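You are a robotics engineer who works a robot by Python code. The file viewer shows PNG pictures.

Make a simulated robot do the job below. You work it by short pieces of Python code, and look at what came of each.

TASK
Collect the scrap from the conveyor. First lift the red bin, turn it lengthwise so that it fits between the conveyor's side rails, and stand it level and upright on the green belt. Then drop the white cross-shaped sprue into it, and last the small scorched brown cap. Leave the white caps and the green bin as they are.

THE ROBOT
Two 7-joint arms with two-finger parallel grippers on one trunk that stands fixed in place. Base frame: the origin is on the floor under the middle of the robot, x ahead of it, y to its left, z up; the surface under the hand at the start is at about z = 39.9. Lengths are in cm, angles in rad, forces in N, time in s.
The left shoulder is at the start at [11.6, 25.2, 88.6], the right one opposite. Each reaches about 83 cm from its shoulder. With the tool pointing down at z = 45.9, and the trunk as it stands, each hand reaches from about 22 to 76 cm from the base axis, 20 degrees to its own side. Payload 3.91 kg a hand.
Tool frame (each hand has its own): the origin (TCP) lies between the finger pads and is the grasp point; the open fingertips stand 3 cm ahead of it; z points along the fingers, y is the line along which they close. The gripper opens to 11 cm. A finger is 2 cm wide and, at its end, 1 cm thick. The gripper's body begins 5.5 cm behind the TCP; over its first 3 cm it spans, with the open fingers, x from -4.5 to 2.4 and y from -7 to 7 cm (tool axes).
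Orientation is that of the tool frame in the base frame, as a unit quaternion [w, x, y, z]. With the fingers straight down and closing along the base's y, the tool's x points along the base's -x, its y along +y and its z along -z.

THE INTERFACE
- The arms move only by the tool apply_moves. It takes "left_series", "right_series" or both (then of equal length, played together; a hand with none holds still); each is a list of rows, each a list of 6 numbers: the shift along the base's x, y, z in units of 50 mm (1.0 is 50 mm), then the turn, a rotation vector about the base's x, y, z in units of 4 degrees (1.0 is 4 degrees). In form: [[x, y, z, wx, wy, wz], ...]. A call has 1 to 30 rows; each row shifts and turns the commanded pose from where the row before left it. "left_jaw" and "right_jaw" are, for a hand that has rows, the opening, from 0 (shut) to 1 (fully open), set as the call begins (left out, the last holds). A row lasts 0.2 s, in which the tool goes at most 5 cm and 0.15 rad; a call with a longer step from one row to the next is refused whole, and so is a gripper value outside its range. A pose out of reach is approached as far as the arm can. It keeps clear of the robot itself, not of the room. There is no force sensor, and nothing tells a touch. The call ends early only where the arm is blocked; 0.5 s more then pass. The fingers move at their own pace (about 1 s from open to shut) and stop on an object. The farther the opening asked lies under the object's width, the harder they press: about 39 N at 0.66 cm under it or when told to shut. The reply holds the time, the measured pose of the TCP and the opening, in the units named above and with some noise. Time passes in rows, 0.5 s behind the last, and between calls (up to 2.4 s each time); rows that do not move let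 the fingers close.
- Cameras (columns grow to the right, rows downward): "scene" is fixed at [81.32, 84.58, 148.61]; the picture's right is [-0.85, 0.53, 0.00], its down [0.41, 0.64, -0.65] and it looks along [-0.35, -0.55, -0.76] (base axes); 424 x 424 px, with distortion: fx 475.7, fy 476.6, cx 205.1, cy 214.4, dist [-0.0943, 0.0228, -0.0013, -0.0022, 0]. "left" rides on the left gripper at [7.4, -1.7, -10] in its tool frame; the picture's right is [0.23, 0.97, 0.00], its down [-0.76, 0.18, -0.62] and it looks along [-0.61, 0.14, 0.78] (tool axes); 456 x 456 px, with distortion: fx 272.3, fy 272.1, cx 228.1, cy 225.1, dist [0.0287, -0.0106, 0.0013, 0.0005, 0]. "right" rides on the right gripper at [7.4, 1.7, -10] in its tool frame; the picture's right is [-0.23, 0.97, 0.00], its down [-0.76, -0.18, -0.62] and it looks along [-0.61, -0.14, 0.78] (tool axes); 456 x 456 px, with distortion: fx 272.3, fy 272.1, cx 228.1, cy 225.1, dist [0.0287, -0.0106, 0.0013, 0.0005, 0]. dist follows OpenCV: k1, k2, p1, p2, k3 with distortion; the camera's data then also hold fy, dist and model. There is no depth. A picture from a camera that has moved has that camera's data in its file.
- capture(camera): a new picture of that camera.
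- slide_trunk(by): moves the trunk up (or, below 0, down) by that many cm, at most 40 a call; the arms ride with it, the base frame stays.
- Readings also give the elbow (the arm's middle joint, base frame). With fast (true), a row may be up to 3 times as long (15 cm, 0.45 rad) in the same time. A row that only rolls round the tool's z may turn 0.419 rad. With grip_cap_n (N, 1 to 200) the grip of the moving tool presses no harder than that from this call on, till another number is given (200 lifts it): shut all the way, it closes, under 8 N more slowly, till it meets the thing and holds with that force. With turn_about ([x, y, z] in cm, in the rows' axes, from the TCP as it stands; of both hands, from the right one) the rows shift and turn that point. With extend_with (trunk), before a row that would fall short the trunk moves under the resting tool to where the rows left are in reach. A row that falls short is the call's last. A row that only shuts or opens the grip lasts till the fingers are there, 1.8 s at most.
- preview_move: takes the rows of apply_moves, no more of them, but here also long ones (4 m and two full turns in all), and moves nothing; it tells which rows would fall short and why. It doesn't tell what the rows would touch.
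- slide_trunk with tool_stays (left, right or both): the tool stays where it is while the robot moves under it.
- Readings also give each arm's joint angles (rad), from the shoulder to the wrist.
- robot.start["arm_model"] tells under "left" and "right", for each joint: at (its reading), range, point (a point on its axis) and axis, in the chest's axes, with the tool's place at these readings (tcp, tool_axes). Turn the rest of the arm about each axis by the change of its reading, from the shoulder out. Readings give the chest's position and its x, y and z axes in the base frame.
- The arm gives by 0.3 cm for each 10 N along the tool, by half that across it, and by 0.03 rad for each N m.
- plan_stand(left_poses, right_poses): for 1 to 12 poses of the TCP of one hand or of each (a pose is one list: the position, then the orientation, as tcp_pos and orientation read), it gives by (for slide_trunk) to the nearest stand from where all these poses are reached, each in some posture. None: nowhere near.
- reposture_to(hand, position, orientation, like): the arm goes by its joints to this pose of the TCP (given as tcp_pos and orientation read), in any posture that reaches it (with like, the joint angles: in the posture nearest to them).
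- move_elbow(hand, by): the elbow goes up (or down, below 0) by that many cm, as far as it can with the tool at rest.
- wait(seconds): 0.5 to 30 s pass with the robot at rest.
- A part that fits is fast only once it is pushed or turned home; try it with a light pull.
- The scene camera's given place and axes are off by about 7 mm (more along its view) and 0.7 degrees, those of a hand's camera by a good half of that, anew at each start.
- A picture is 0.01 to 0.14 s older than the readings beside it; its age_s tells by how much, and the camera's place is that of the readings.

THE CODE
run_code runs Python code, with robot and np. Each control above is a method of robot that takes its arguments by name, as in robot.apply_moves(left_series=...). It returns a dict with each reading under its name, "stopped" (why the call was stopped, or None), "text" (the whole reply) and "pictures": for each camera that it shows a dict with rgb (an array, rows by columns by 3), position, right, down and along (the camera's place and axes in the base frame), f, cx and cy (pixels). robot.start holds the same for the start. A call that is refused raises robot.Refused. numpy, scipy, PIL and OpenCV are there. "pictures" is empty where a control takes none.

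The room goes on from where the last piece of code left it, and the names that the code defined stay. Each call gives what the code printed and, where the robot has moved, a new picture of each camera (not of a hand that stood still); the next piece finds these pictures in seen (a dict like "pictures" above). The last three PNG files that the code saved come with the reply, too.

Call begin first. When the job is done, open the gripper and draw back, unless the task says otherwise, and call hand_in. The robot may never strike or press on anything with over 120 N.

Request:
begin()

```text
The code runs in /workdir/runs/start0.
t: 0.0
left_tcp_pos: [36.53, 48.32, 66.52]
left_orientation: [0.0, -0.001, 1.0, 0.0]
left_opening: 10.98
left_joint angles: [0.82, 2.105, -0.588, 2.215, 1.782, -0.894, 0.384]
left_elbow: [12.89, 54.52, 104.23]
right_tcp_pos: [49.32, 3.25, 70.63]
right_orientation: [0.0, 0.001, 1.0, -0.001]
right_opening: 11.01
right_joint angles: [2.231, 0.147, -1.459, 1.677, -1.632, 1.679, -1.618]
right_elbow: [44.82, -27.06, 86.56]
trunk travel left (down, up): [-15.0, 36.4]
chest position: [10.17, 0.02, 89.95]
chest axes: [[0.7435, -0.0003, -0.6687], [0.0004, 1.0, 0.0], [0.6687, -0.0003, 0.7435]]
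at 0 s; pictures: scene, right, left
```

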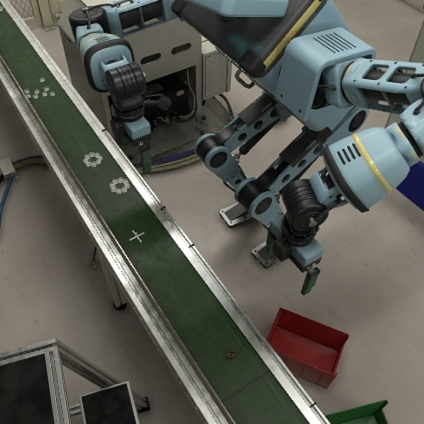

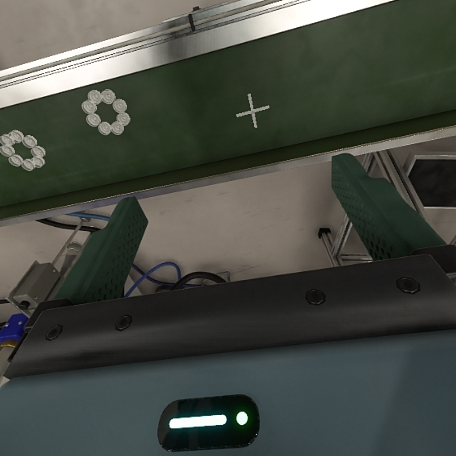

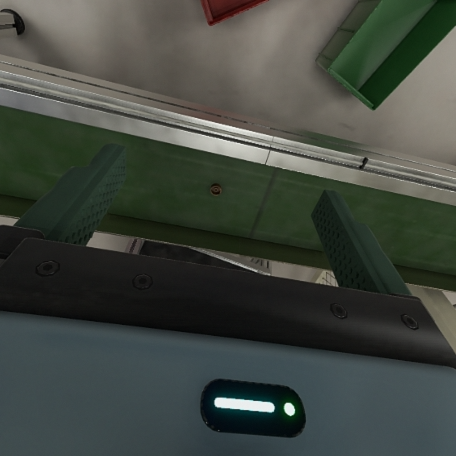

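```python
import numpy as np, cv2
from PIL import Image
from scipy.spatial.transform import Rotation as Rot
S=robot.start
print(S.keys())
for k,p in S['pictures'].items():
    print(k,{a:(b if a!='rgb' else b.shape) for a,b in p.items()})
print(S['arm_model'])
def save(p,name,scale=2.5,crop=None):
    im=p['rgb'] if isinstance(p,dict) else p
    if crop: im=im[crop[1]:crop[3],crop[0]:crop[2]]
    Image.fromarray(cv2.resize(np.ascontiguousarray(im),None,fx=scale,fy=scale,interpolation=cv2.INTER_CUBIC)).save(name)
for k in S['pictures']: save(S['pictures'][k],k+'.png')
```

```text
dict_keys(['stopped', 'text', 't', 'left_tcp_pos', 'left_orientation', 'left_opening', 'left_joint angles', 'left_elbow', 'right_tcp_pos', 'right_orientation', 'right_opening', 'right_joint angles', 'right_elbow', 'trunk travel left (down, up)', 'chest position', 'chest axes', 'pictures', 'arm_model'])
scene {'position': array([ 81.32,  84.58, 148.61]), 'right': array([-0.8462,  0.5329,  0.    ]), 'down': array([ 0.406 ,  0.6446, -0.6478]), 'along': array([-0.3452, -0.5481, -0.7618]), 'f': 475.7, 'cx': 205.1, 'cy': 214.4, 'fy': 476.6, 'dist': array([-0.0943,  0.0228, -0.0013, -0.0022,  0.    ]), 'model': 'radial', 'age_s': 0.035, 'rgb': (424, 424, 3)}
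right {'position': array([41.93,  5.03, 80.62]), 'right': array([2.282e-01, 9.736e-01, 4.000e-04]), 'down': array([ 0.7613, -0.1787,  0.6233]), 'along': array([ 0.6069, -0.1419, -0.782 ]), 'f': 272.3, 'cx': 228.1, 'cy': 225.1, 'fy': 272.1, 'dist': array([ 0.0287, -0.0106,  0.0013,  0.0005,  0.    ]), 'model': 'radial', 'age_s': 0.052, 'rgb': (456, 456, 3)}
left {'position': array([29.09, 46.63, 76.54]), 'right': array([-2.252e-01,  9.743e-01, -9.000e-04]), 'down': array([0.7617, 0.1766, 0.6234]), 'along': array([ 0.6075,  0.1397, -0.7818]), 'f': 272.3, 'cx': 228.1, 'cy': 225.1, 'fy': 272.1, 'dist': array([ 0.0287, -0.0106,  0.0013,  0.0005,  0.    ]), 'model': 'radial', 'age_s': 0.023, 'rgb': (456, 456, 3)}
{'left': {'at': [0.81978, 2.10452, -0.5873, 2.21552, 1.78163, -0.89378, 0.38362], 'range': [[-1.15192, 2.96706], [-0.40143, 2.56563], [-2.56563, 2.56563], [0.03491, 2.51327], [-2.86234, 2.86234], [-2.00713, 2.00713], [-3.00197, 3.00197]], 'point': [[2.0, 18.2, 0.0], [2.0, 25.2, 0.0], [-1.71, 33.8, 3.47], [-7.63, 54.7, 12.4], [2.53, 54.4, 13.92], [22.51, 48.3, 14.28], [26.19, 48.3, 10.19]], 'axis': [[0.0, -1.0, 0.0], [0.6824, 0.0, 0.731], [0.3719, -0.8609, -0.3472], [0.1457, 0.4235, -0.8941], [-0.9563, 0.292, -0.0175], [-0.2785, -0.9272, -0.2506], [-0.6687, 0.0, 0.7435]], 'slides': [False, False, False, False, False, False, False], 'tcp': [35.22, 48.3, 0.16], 'tool_axes': [[-0.7435, 0.0003, -0.6687], [0.0002, 1.0, 0.0002], [0.6687, 0.0, -0.7435]]}, 'right': {'at': [2.23036, 0.14678, -1.45822, 1.67709, -1.63206, 1.67953, -1.61809], 'range': [[-1.15192, 2.96706], [-0.40143, 2.56563], [-2.56563, 2.56563], [0.03491, 2.51327], [-2.86234, 2.86234], [-2.00713, 2.00713], [-3.00197, 3.00197]], 'point': [[2.0, -18.2, 0.0], [2.0, -25.2, 0.0], [9.81, -26.66, 6.05], [28.16, -27.12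, 20.71], [30.14, -17.48, 23.68], [29.36, 3.26, 26.03], [33.04, 3.26, 21.94]], 'axis': [[0.0, -1.0, 0.0], [0.6128, 0.0, -0.7903], [0.7818, -0.1463, 0.6062], [-0.6219, -0.1111, 0.7752], [-0.0371, 0.993, 0.1125], [-0.7427, 0.0479, -0.6679], [0.6687, -0.0001, -0.7436]], 'slides': [False, False, False, False, False, False, False], 'tcp': [42.07, 3.26, 11.9], 'tool_axes': [[-0.7436, 0.0006, -0.6687], [0.0006, 1.0, 0.0003], [0.6687, -0.0001, -0.7436]]}}
at 0 s; pictures: scene.png, right.png, left.png
```

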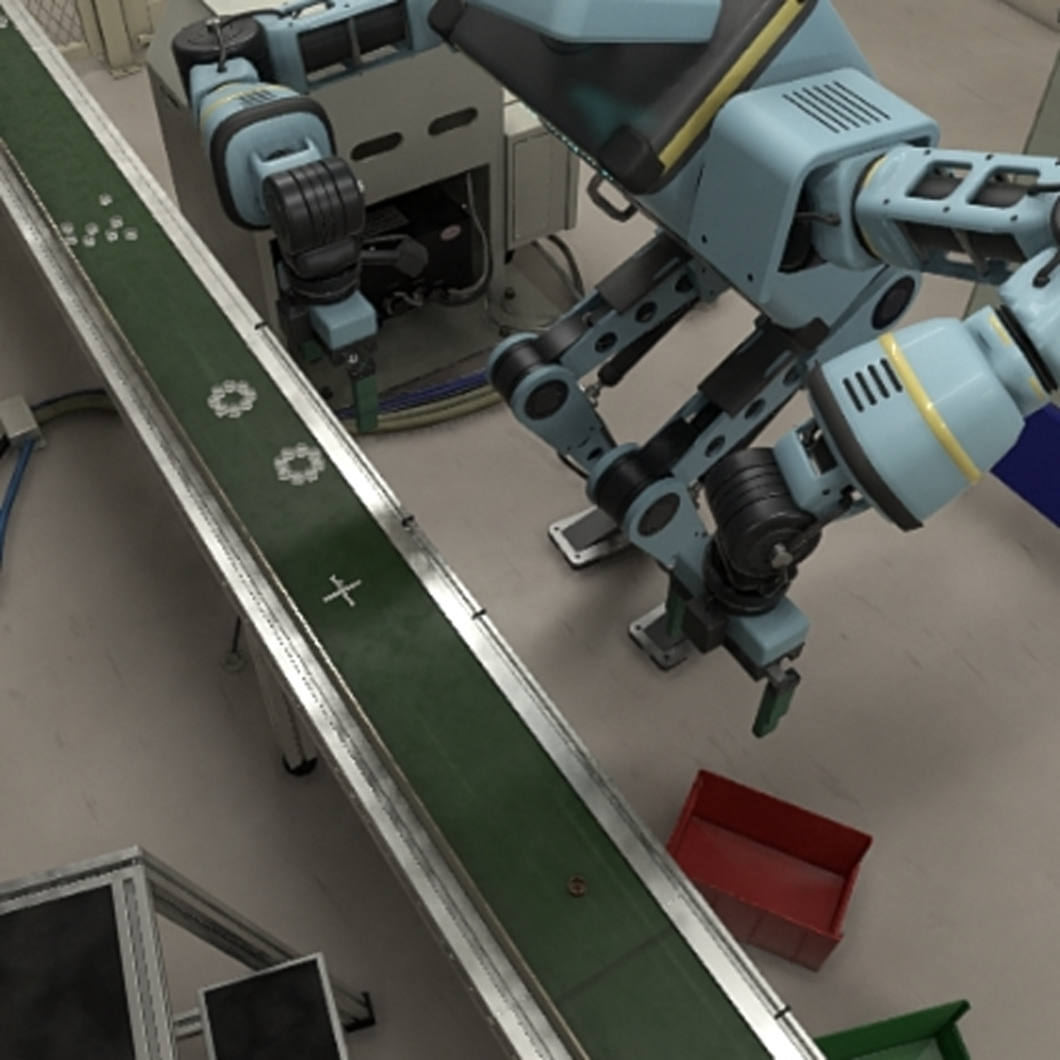

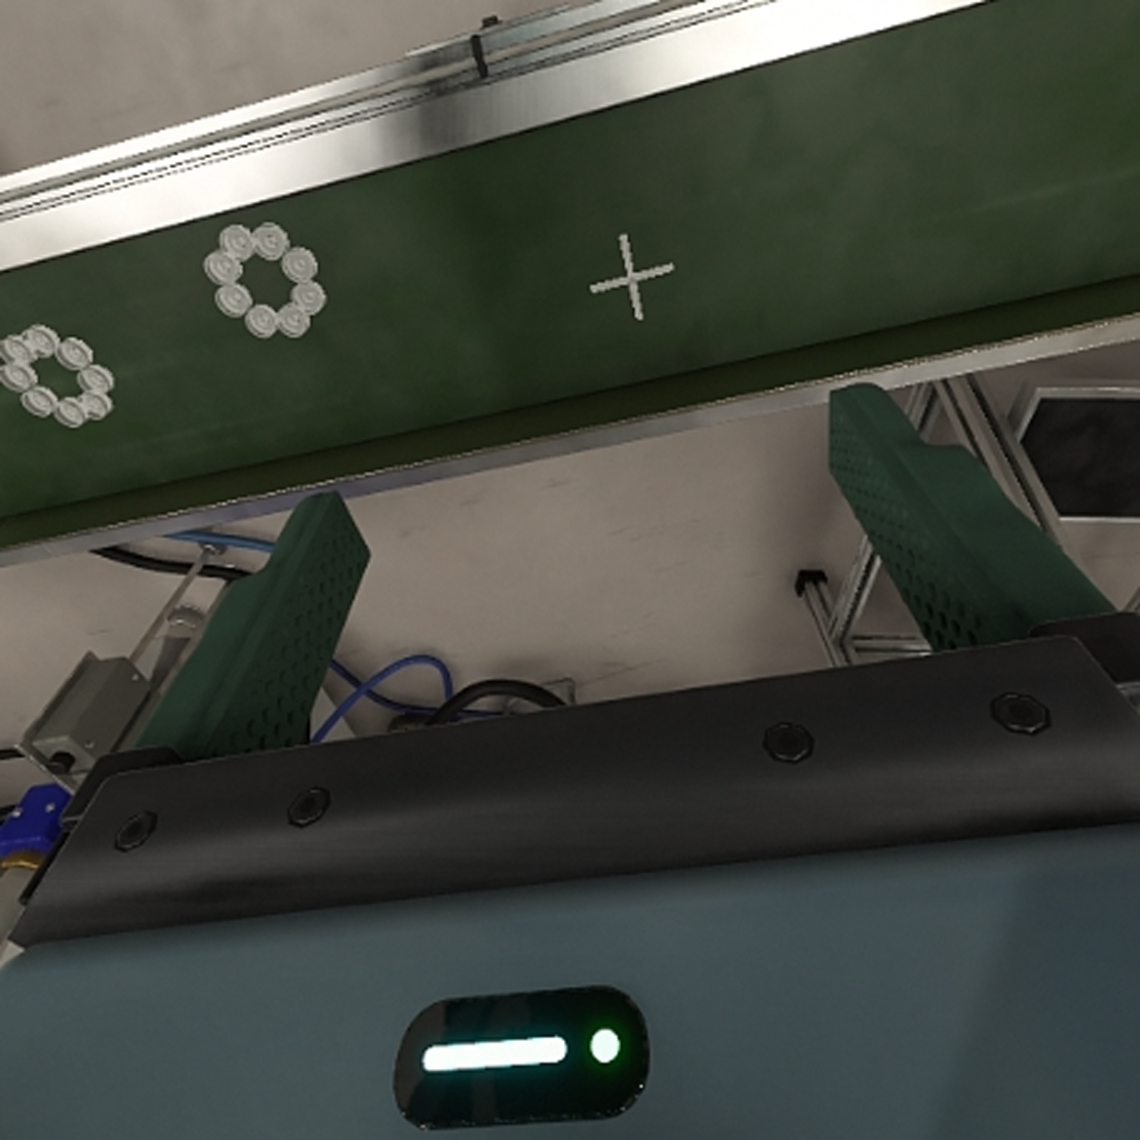

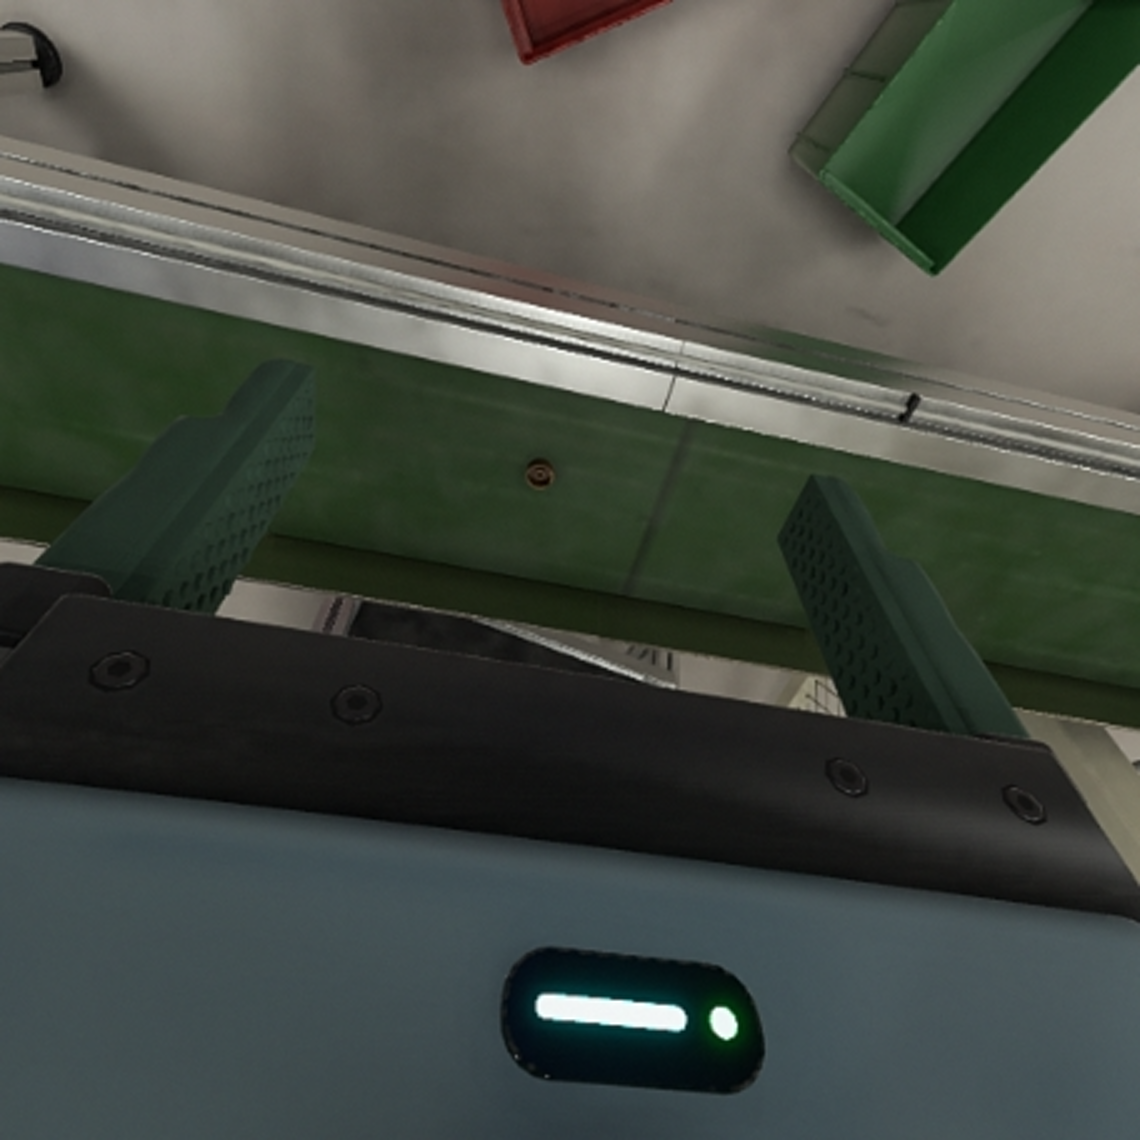

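```python
def K(p): return np.array([[p['f'],0,p['cx']],[0,p.get('fy',p['f']),p['cy']],[0,0,1.]])
def ray(p,u,v):
    x=cv2.undistortPoints(np.array([[[u,v]]],float),K(p),np.array(p['dist'],float))[0,0]
    d=x[0]*np.array(p['right'])+x[1]*np.array(p['down'])+np.array(p['along'])
    return np.array(p['position'],float),d/np.linalg.norm(d)
def atz(p,u,v,z):
    o,d=ray(p,u,v); return o+d*(z-o[2])/d[2]
def tri(obs):
    A=np.zeros((3,3));b=np.zeros(3);R=[]
    for p,u,v in obs:
        o,d=ray(p,u,v);M=np.eye(3)-np.outer(d,d);A+=M;b+=M@o;R.append((o,d,M))
    X=np.linalg.solve(A,b)
    return X,[float(np.linalg.norm(M@(X-o))) for o,d,M in R]
def proj(p,X):
    X=np.atleast_2d(np.array(X,float))-p['position']
    C=np.stack([X@p['right'],X@p['down'],X@p['along']],1)
    return cv2.projectPoints(C,np.zeros(3),np.zeros(3),K(p),np.array(p['dist'],float))[0][:,0]
np.set_printoptions(precision=2,suppress=True)
P0=S['pictures']
sc,l0,r0=P0['scene'],P0['left'],P0['right']
def f(x,s=2.5): return (x+.5)/s-.5
print('cross',tri([(sc,f(342),f(591)),(r0,f(632),f(278))]))
print('cap',tri([(sc,f(577),f(886)),(l0,f(540),f(474))]))
for z in (0,10,12,20,30):
  print(z,[atz(sc,f(u),f(v),z) for u,v in [(701,772),(872,837),(838,940),(820,968),(693,816),(668,850)]], atz(l0,f(527),f(62),z))
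for z in (39.9,):
  print([atz(r0,f(u),f(v),z) for u,v in [(0,272),(980,3),(0,515),(1135,275)]])
  print([atz(l0,f(u),f(v),z) for u,v in [(0,263),(1139,513),(0,487),(1139,690)]])
save(sc,'a.png',6,(240,280,400,424))
```

```text
cross (array([53.59,  5.42, 42.89]), [0.5641833822588118, 0.5641833822588023])
cap (array([50.56, 48.67, 41.61]), [1.0024371394852305, 1.0024371394852138])
0 [array([14.76, 28.66,  0.  ]), array([ 1.12, 49.46,  0.  ]), array([14.85, 57.93,  0.  ]), array([19.27, 59.46, -0.  ]), array([19.9 , 33.51,  0.  ]), array([25.85, 35.73,  0.  ])] [33.15 43.42  0.  ]
10 [array([19.24, 32.43, 10.  ]), array([ 6.52, 51.83, 10.  ]), array([19.32, 59.72, 10.  ]), array([23.44, 61.15, 10.  ]), array([24.03, 36.95, 10.  ]), array([29.58, 39.01, 10.  ])] [32.62 43.84 10.  ]
12 [array([20.13, 33.18, 12.  ]), array([ 7.6, 52.3, 12. ]), array([20.22, 60.08, 12.  ]), array([24.28, 61.49, 12.  ]), array([24.86, 37.64, 12.  ]), array([30.33, 39.67, 12.  ])] [32.52 43.92 12.  ]
20 [array([23.72, 36.19, 20.  ]), array([11.91, 54.19, 20.  ]), array([23.8 , 61.51, 20.  ]), array([27.62, 62.84, 20.  ]), array([28.17, 40.39, 20.  ]), array([33.32, 42.3 , 20.  ])] [32.09 44.26 20.  ]
30 [array([28.2 , 39.95, 30.  ]), array([17.31, 56.55, 30.  ]), array([28.27, 63.31, 30.  ]), array([31.8 , 64.53, 30.  ]), array([32.3 , 43.82, 30.  ]), array([37.05, 45.59, 30.  ])] [31.56 44.68 30.  ]
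[array([ 45.66, -28.88,  39.9 ]), array([45.84, 23.31, 39.9 ]), array([ 59.85, -41.03,  39.9 ]), array([60.46, 33.39, 39.9 ])]
[array([45.14, 20.78, 39.9 ]), array([45.28, 87.62, 39.9 ]), array([59.61, 17.06, 39.9 ]), array([59.83, 99.83, 39.9 ])]
at 0 s; pictures: a.png
```

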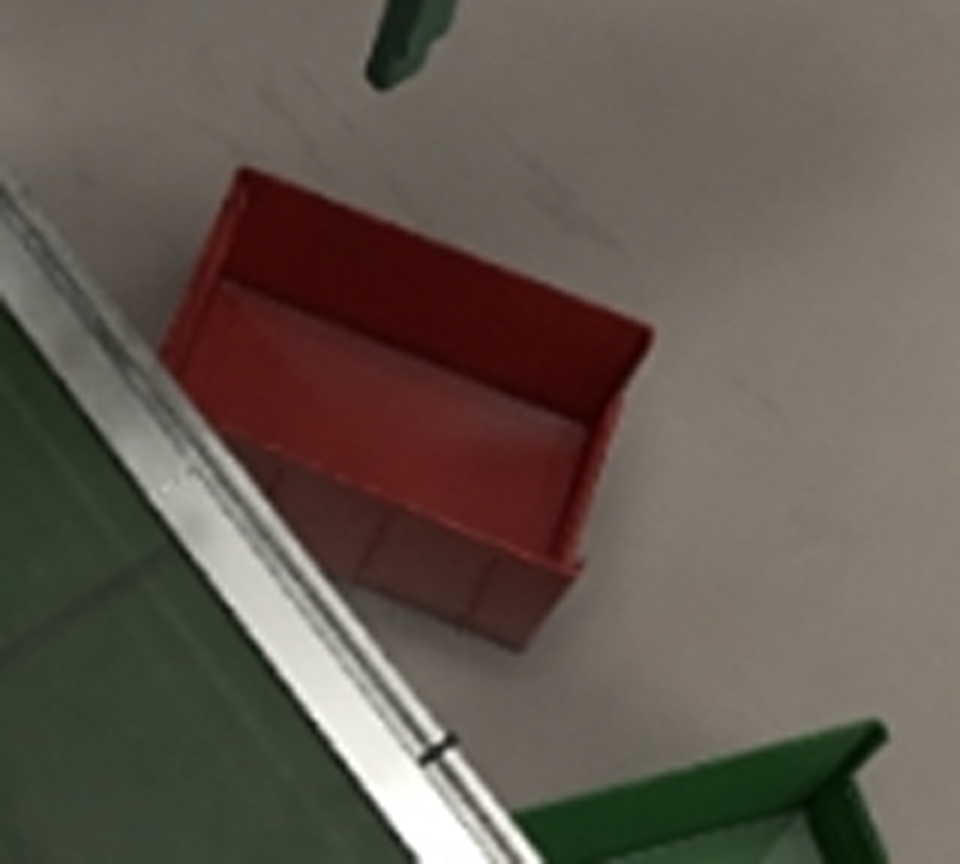

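```python
ST={k:v for k,v in S.items()}
def upd(r):
    for k,v in r.items():
        if k not in('pictures',): ST[k]=v
    return r
def q2R(q): return Rot.from_quat([q[1],q[2],q[3],q[0]])
def R2q(R):
    q=R.as_quat(); return [q[3],q[0],q[1],q[2]]
RD=q2R([0,0,1,0])
def ori(yaw=0,pitch=0,roll=0):
    # yaw about base z (deg), after a pitch about y and roll about x
    return Rot.from_euler('z',yaw,degrees=True)*Rot.from_euler('x',roll,degrees=True)*Rot.from_euler('y',pitch,degrees=True)*RD
def pose(h): return np.array(ST[h+'_tcp_pos'],float),q2R(ST[h+'_orientation'])
def rows_to(p0,R0,p,R,step=2.5,astep=0.08,nmin=1):
    dp=np.array(p,float)-p0; w=(R*R0.inv()).as_rotvec()
    n=int(max(nmin,np.ceil(np.linalg.norm(dp)/step),np.ceil(np.linalg.norm(w)/astep)))
    return [list(dp/n/5)+list(np.degrees(w)/n/4) for i in range(n)]
def show(h):
    p,R=pose(h)
    e=(R*RD.inv()).as_euler('yxz',degrees=True)
    print(h,'t',ST['t'],'pos',p,'pitch,roll,yaw',e,'open',ST[h+'_opening'],'elbow',ST[h+'_elbow'],'q',np.array(ST[h+'_joint angles']),'stopped',ST['stopped'])
def go(h,p=None,R=None,jaw=None,step=2.5,astep=0.08,nmin=1,quiet=False,**kw):
    p0,R0=pose(h)
    if p is None:p=p0
    if R is None:R=R0
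    rows=rows_to(p0,R0,p,R,step,astep,nmin)
    return play(h,rows,jaw,quiet,**kw)
def play(h,rows,jaw=None,quiet=False,**kw):
    for i in range(0,len(rows),30):
        a={h+'_series':[[float(x) for x in r] for r in rows[i:i+30]]}
        if jaw is not None:a[h+'_jaw']=jaw
        r=upd(robot.apply_moves(**a,**kw))
        if r['stopped']: print('STOP',r['text']);break
    if not quiet: show(h)
    return r
def prev(h,wps):
    p0,R0=pose(h);rows=[]
    for p,R in wps:
        rows+=rows_to(p0,R0,p,R,15,0.5);p0,R0=np.array(p,float),R
    r=robot.preview_move(**{h+'_series':[[float(x) for x in r] for r in rows]})
    print(r['text'])
def cap(c): return robot.capture(camera=c)['pictures'][c]
prev('left',[([22,46,58],ori(0,15))])
r=go('left',[22,46,58],ori(0,15))
print(r['text'], r['pictures'].keys())
L1=cap('left');save(L1,'a.png')
```

```text
every row is in reach
left t 1.9 pos [21.84 46.09 58.07] pitch,roll,yaw [14.7   0.11 -0.01] open 10.98 elbow [14.03, 55.0, 102.86] q [ 0.68  2.1  -0.91  2.42  1.45 -0.75  0.6 ] stopped None
t: 1.9
left_tcp_pos: [21.84, 46.09, 58.07]
left_orientation: [-0.128, 0.0, 0.992, 0.001]
left_opening: 10.98
left_joint angles: [0.681, 2.098, -0.913, 2.417, 1.447, -0.752, 0.599]
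left_elbow: [14.03, 55.0, 102.86]
right_tcp_pos: [49.32, 3.24, 70.63]
right_orientation: [0.0, 0.001, 1.0, -0.001]
right_opening: 11.01
right_joint angles: [2.231, 0.147, -1.457, 1.677, -1.632, 1.679, -1.618]
right_elbow: [44.82, -27.06, 86.56]
left joints allow a turn about the tool's z of: [3.84, -2.443]
trunk travel left (down, up): [-15.0, 36.4]
chest position: [10.16, 0.01, 89.95]
chest axes: [[0.7436, 0.0001, -0.6687], [0.0, 1.0, 0.0001], [0.6687, -0.0001, 0.7436]] dict_keys([])
at 2 s; pictures: scene, left, a.png
```

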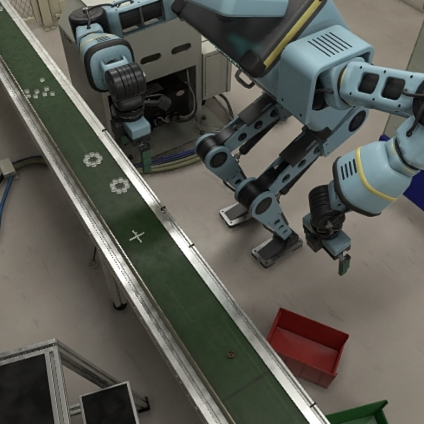

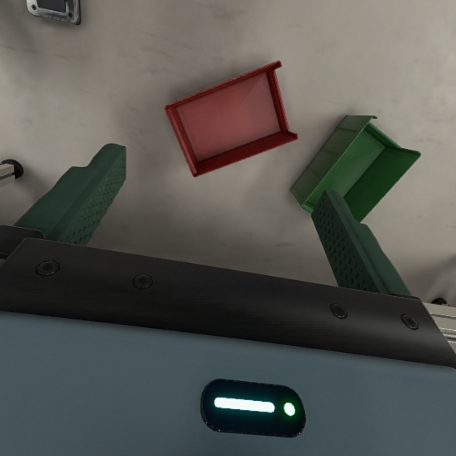

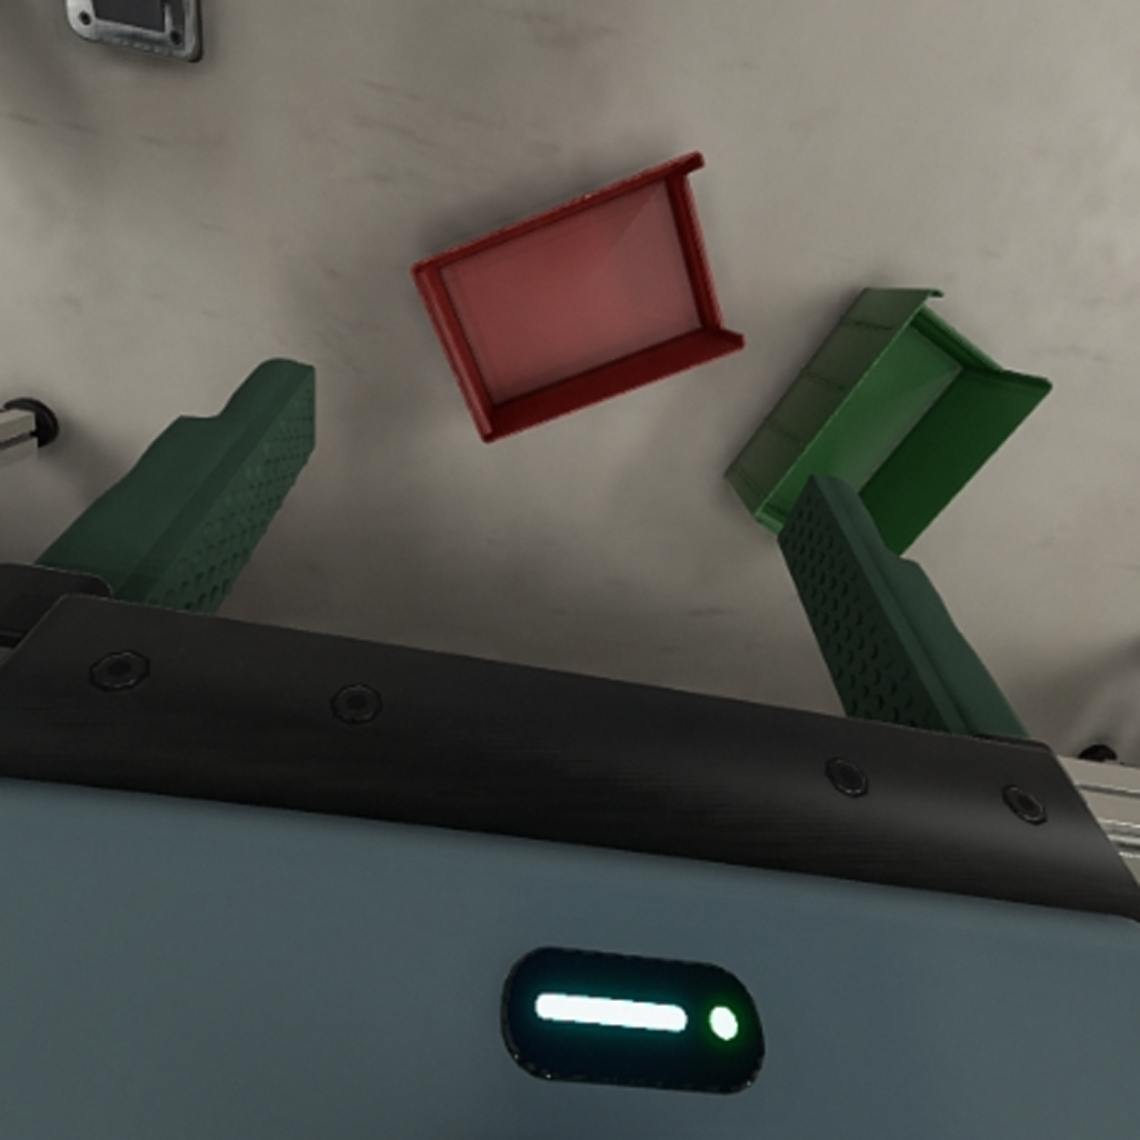

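```python
print(tri([(sc,f(701),f(772)),(L1,f(414),f(268))]))
print(tri([(sc,f(872),f(837)),(L1,f(701),f(156))]))
print(tri([(sc,f(838),f(940)),(L1,f(743),f(343))]))
print(tri([(l0,f(527),f(62)),(L1,f(486),f(441))]))
prev('left',[([22,46,36],ori(0,15))])
r=go('left',[22,46,36],ori(0,15))
L2=cap('left');save(L2,'a.png')
```

```text
(array([20.69, 35.19, 14.22]), [1.2354951872142124, 1.2354951872142181])
(array([ 9.6 , 53.95, 17.  ]), [0.8019484389196337, 0.8019484389196397])
(array([20.62, 61.23, 14.69]), [1.0163777639930798, 1.0163777639930835])
(array([32.57, 43.76, 11.31]), [0.13235581307744856, 0.132355813077447])
every row is in reach
left t 4.4 pos [21.94 45.88 36.06] pitch,roll,yaw [15.51 -0.24 -0.08] open 10.98 elbow [11.67, 57.01, 78.63] q [ 0.54  1.34 -0.85  1.87  1.03 -0.94  0.58] stopped None
at 4 s; pictures: scene, left, a.png
```

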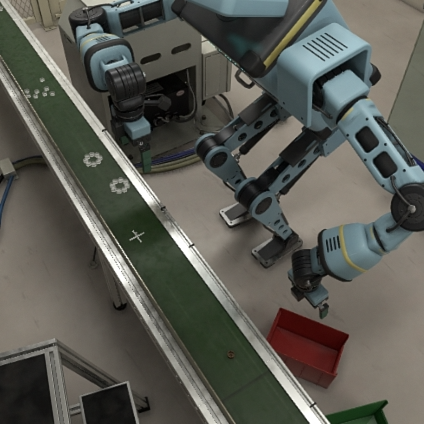

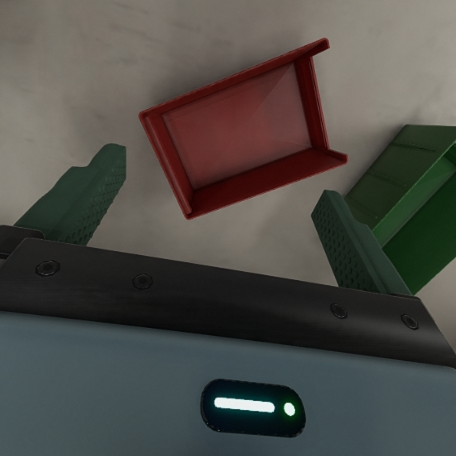

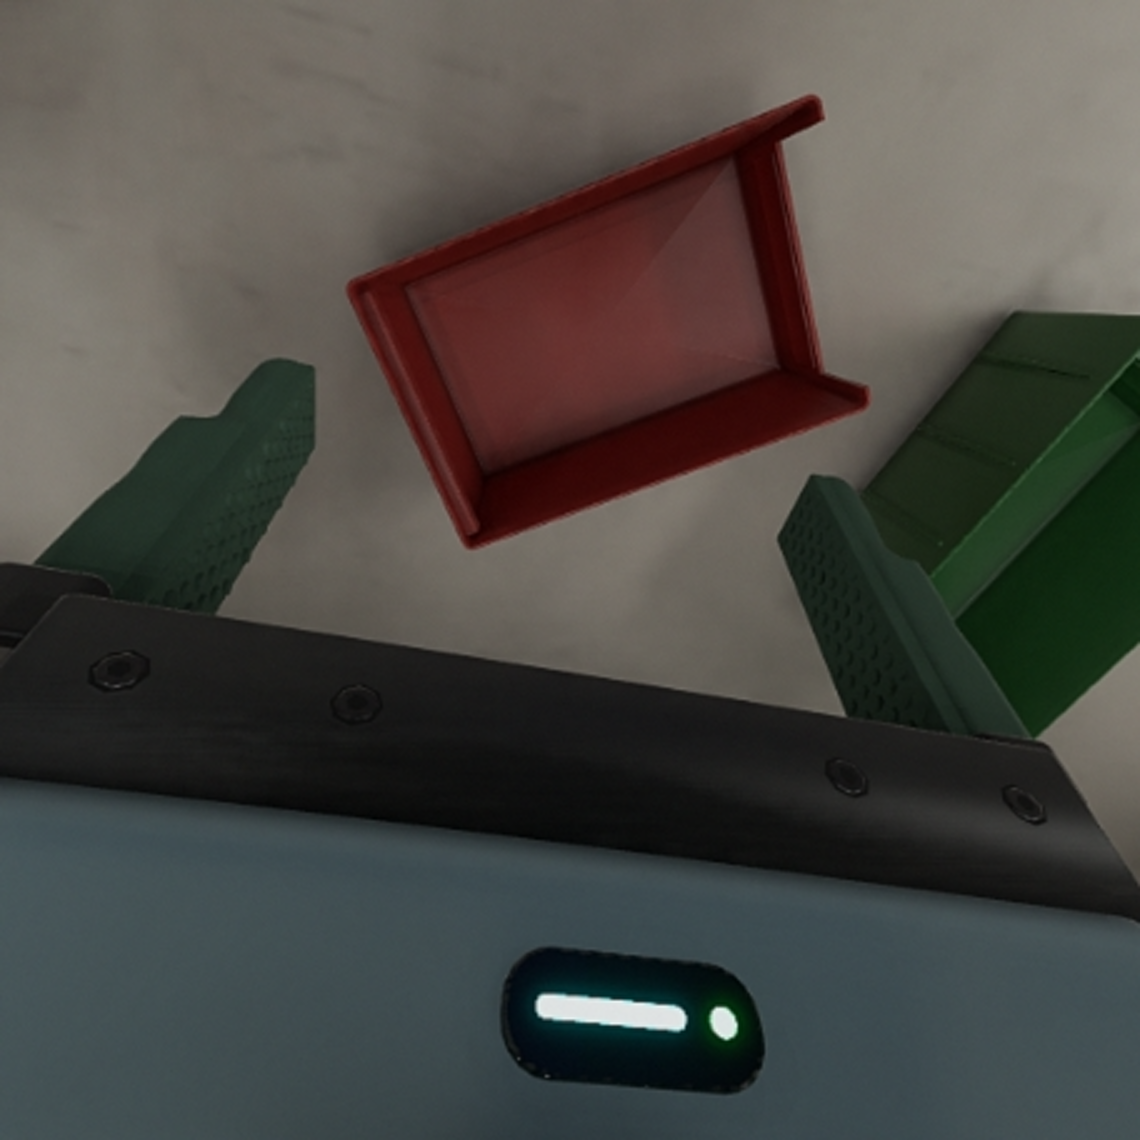

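```python
r=go('left',[13,49,30],ori(0,-5))
L3=cap('left');save(L3,'a.png')
save(L2,'b.png',4.5,(120,20,370,240))
```

```text
left t 5.9 pos [13.26 49.08 29.81] pitch,roll,yaw [-5.16  0.11  0.01] open 10.98 elbow [6.01, 56.39, 78.17] q [ 0.04  1.27 -0.73  1.72  0.11 -0.36  1.24] stopped None
at 6 s; pictures: scene, left, a.png, b.png
```

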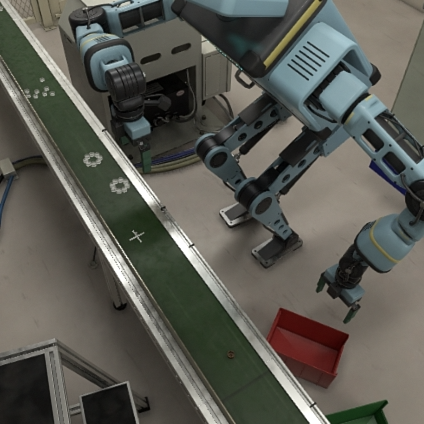

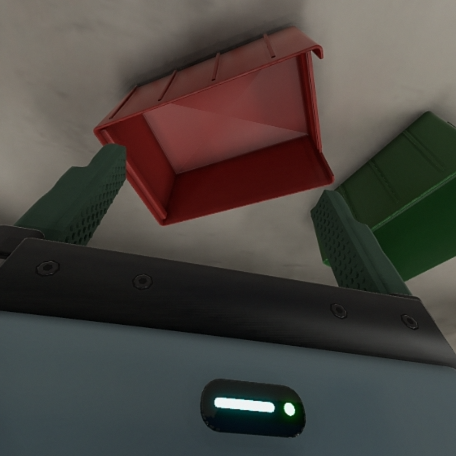

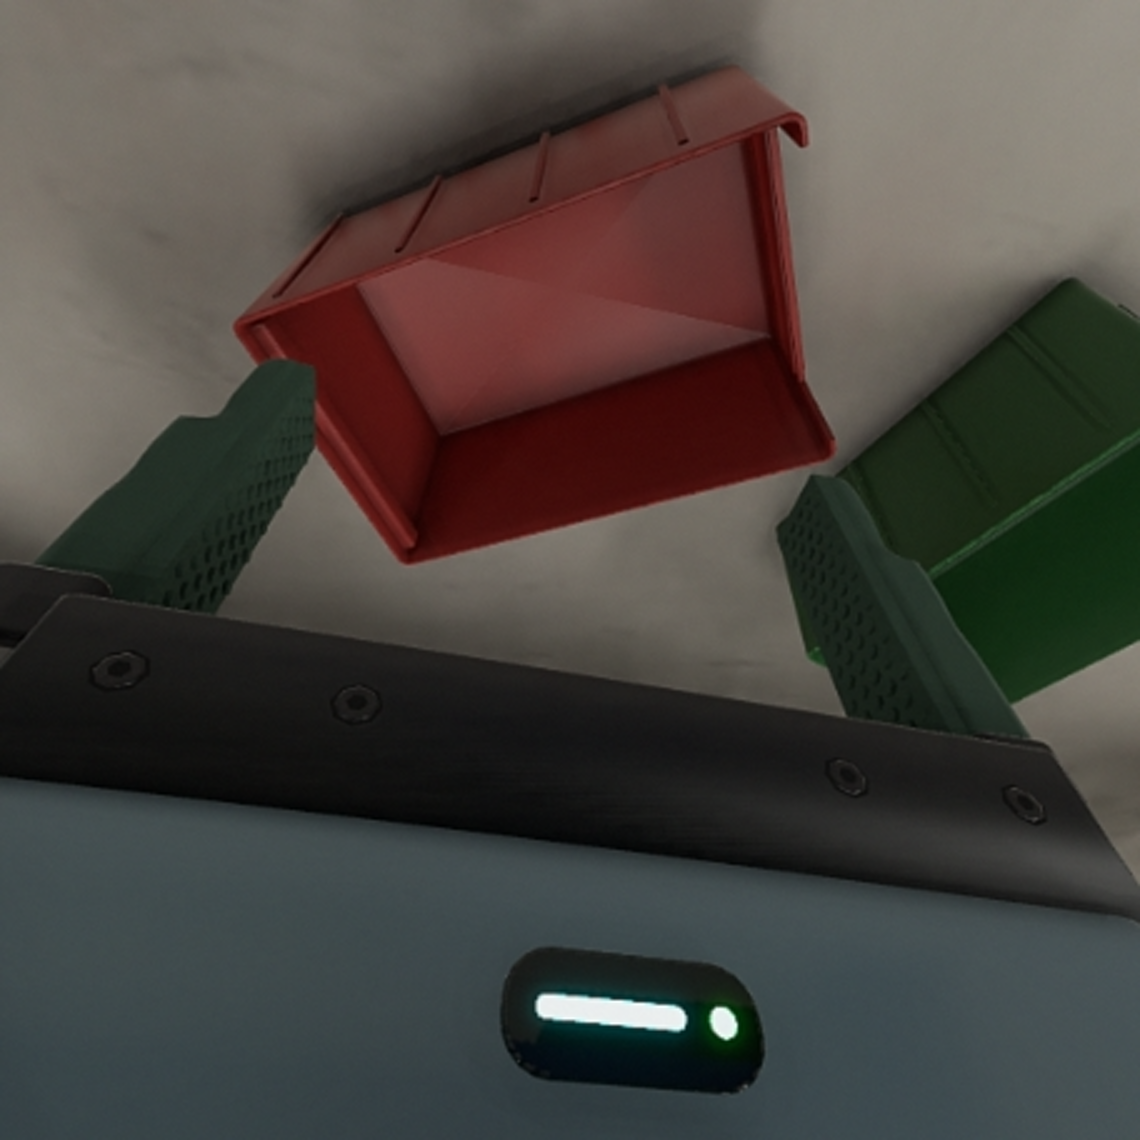

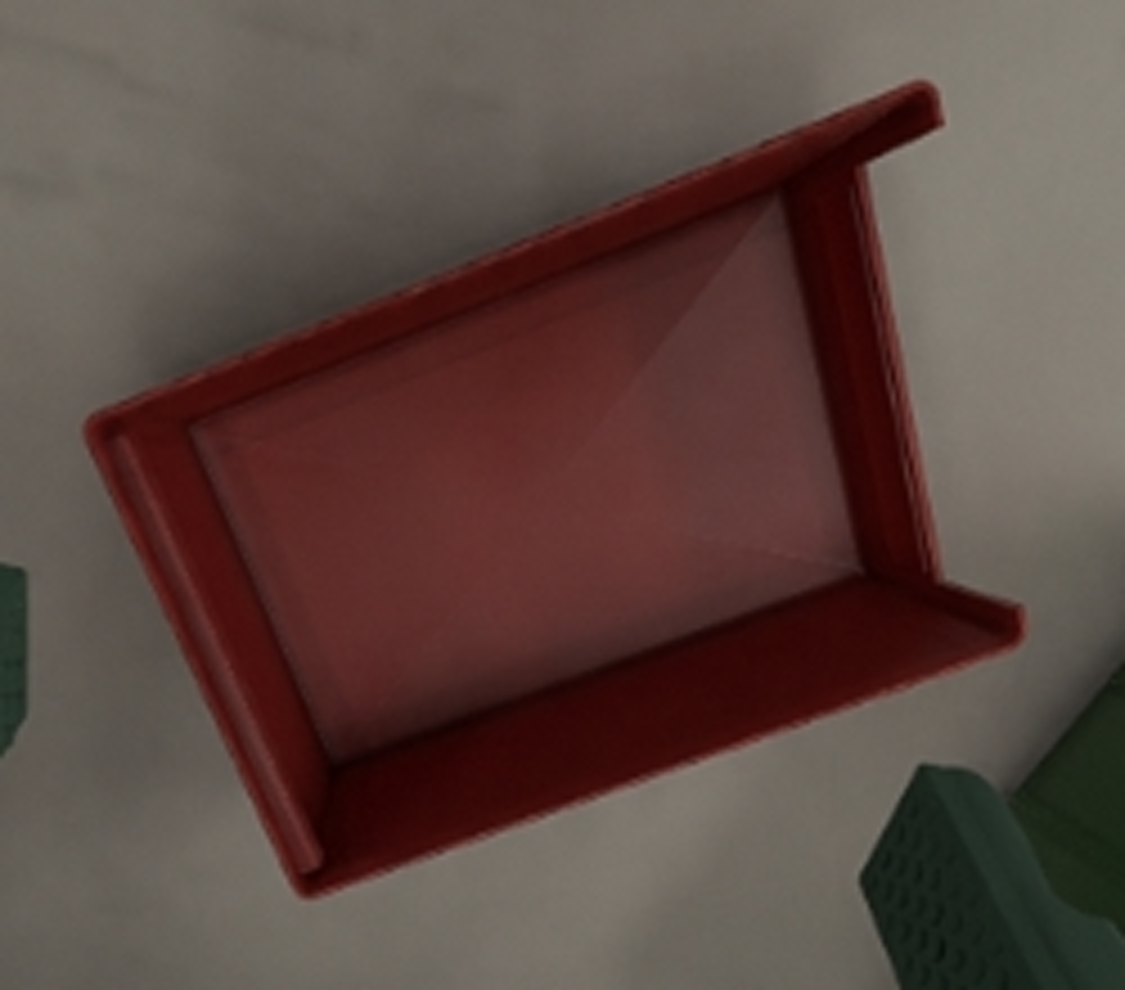

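```python
def T(*o): 
    X,e=tri([(p,f(u),f(v)) for p,u,v in o]); print(X,np.round(e,2)); return X
A=T((L1,413,267),(L2,347,286),(L3,234,324))
B=T((L1,702,153),(L2,818,95),(L3,806,113))
C=T((L1,745,346),(L2,870,404),(L3,835,457))
D=T((L1,485,442),(L2,467,550),(L3,404,563))
print('floor in')
Df=T((L1,493,406),(L2,485,474),(L3,441,435))
Cf=T((L1,701,326),(L2,780,369),(L3,771,337))
for a,b in((A,B),(B,C),(C,D),(D,A),(Df,Cf)):
    d=b-a;print(np.linalg.norm(d),np.degrees(np.arctan2(d[1],d[0])))
print('floor',[atz(L2,f(u),f(v),0.4) for u,v in[(405,287),(735,156),(780,369),(485,474)]])
print('bottom out',[atz(L3,f(u),f(v),0.) for u,v in[(335,215),(735,67)]])
T((L2,822,372),(L3,804,381))
```

```text
[20.32 35.96 11.99] [0.11 0.08 0.07]
[ 8.08 55.43 12.16] [0.06 0.14 0.11]
[20.24 62.96 12.34] [0.03 0.09 0.06]
[32.63 43.63 11.89] [0.1  0.09 0.07]
floor in
[31.72 43.73  0.2 ] [0.14 0.12 0.12]
[20.03 62.    0.79] [0.13 0.14 0.1 ]
22.999869877194584 122.14707619785892
14.302924933812248 31.771277704851787
22.966153055546677 -57.339187290158634
14.50773227489982 -148.07159898752167
21.697508668570624 122.61214512821319
floor [array([20.52, 36.76,  0.4 ]), array([ 8.96, 55.13,  0.4 ]), array([20.19, 62.12,  0.4 ]), array([31.54, 43.75,  0.4 ])]
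bottom out [array([19.45, 36.98,  0.  ]), array([ 8.59, 55.22,  0.  ])]
[19.49 62.36  6.74] [0.11 0.11]
at 6 s; pictures: none, as the robot has not moved
```

```python
prev('left',[([22,48,60],ori(0)),([52,36,60],ori(-90))])
go('left',[22,48,60],ori(0),step=3.5)
r=go('left',[54,36,60],ori(-90),step=3,astep=0.12)
print(r['text'])
B1=cap('left');save(B1,'a.png')
```

```text
every row is in reach
left t 8.2 pos [22.01 47.87 60.05] pitch,roll,yaw [-0.23 -0.    0.11] open 10.98 elbow [22.25, 48.83, 110.3] q [ 0.32  2.43 -0.99  2.47 -0.02 -0.13  2.02] stopped None
left t 11.7 pos [53.74 36.09 60.12] pitch,roll,yaw [  0.08   0.08 -90.24] open 10.98 elbow [33.56, 47.91, 99.27] q [-0.28  2.36  0.43  1.8   1.89 -0.82 -0.92] stopped None
t: 11.7
left_tcp_pos: [53.74, 36.09, 60.12]
left_orientation: [0.0, 0.709, 0.706, 0.001]
left_opening: 10.98
left_joint angles: [-0.279, 2.356, 0.431, 1.796, 1.887, -0.82, -0.922]
left_elbow: [33.56, 47.91, 99.27]
right_tcp_pos: [49.31, 3.25, 70.65]
right_orientation: [0.0, 0.001, 1.0, -0.001]
right_opening: 11.01
right_joint angles: [2.229, 0.147, -1.457, 1.677, -1.634, 1.679, -1.618]
right_elbow: [44.86, -27.06, 86.6]
left joints allow a turn about the tool's z of: [2.094, -4.014]
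trunk travel left (down, up): [-15.0, 36.4]
chest position: [10.11, -0.0, 90.11]
chest axes: [[0.744, -0.0001, -0.6682], [0.0, 1.0, -0.0001], [0.6682, 0.0, 0.744]]
at 12 s; pictures: scene, left, a.png
```

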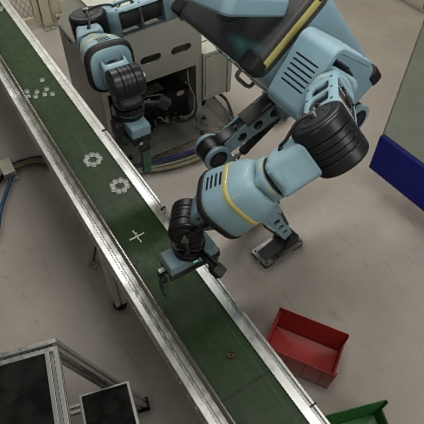

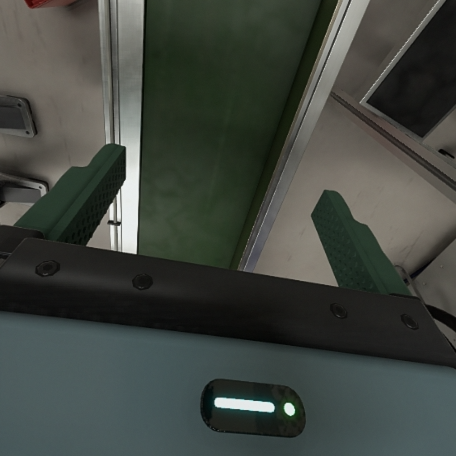

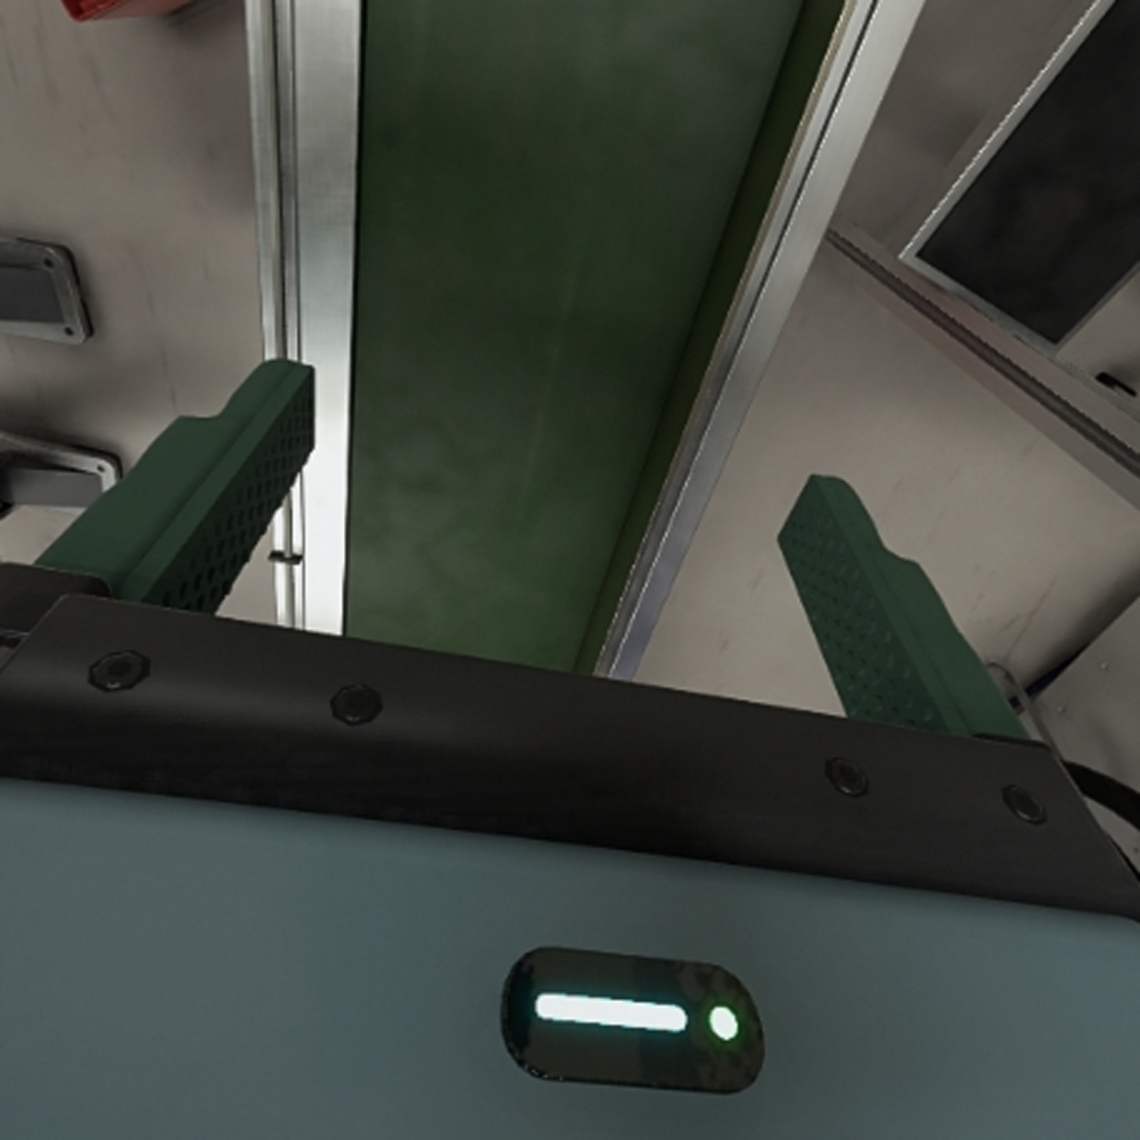

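```python
go('left',[62,36,55],ori(-90))
B2=cap('left');save(B2,'a.png',2)
go('left',[45,36,55],ori(-90))
B3=cap('left');save(B3,'b.png',2)
def topview(p,z,x0,x1,y0,y1,s=30):
    xs=np.arange(x0,x1,1/s);ys=np.arange(y1,y0,-1/s)
    X,Y=np.meshgrid(xs,ys)
    uv=proj(p,np.stack([X.ravel(),Y.ravel(),np.full(X.size,z)],1)).astype(np.float32).reshape(*X.shape,2)
    return cv2.remap(p['rgb'],uv[...,0],uv[...,1],cv2.INTER_CUBIC)
ims=[topview(p,39.9,36,72,28,36) for p in (B3,B1,B2)]
im=np.vstack(ims).copy()
for x in range(36,72):
    u=(x-36)*30
    for k in range(3):
        cv2.line(im,(u,k*240),(u,k*240+12),(255,255,0),1)
        if x%2==0: cv2.putText(im,str(x),(u-8,k*240+26),0,0.4,(255,255,0),1)
Image.fromarray(im).save('c.png')
for p in (B3,B1,B2): print(p['position'])
```

```text
left t 13.0 pos [61.91 35.84 54.88] pitch,roll,yaw [ -0.16  -0.16 -89.68] open 10.98 elbow [38.4, 45.26, 91.37] q [-0.62  2.44  0.72  1.37  1.94 -0.92 -1.09] stopped None
left t 14.8 pos [45.01 36.11 55.04] pitch,roll,yaw [  0.     0.16 -90.08] open 10.98 elbow [29.43, 52.91, 94.59] q [-0.39  2.12  0.48  2.06  1.44 -0.85 -0.62] stopped None
[43.38 43.49 64.94]
[52.3  43.37 70.12]
[60.36 43.24 64.84]
at 15 s; pictures: scene, left, a.png, b.png, c.png
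```

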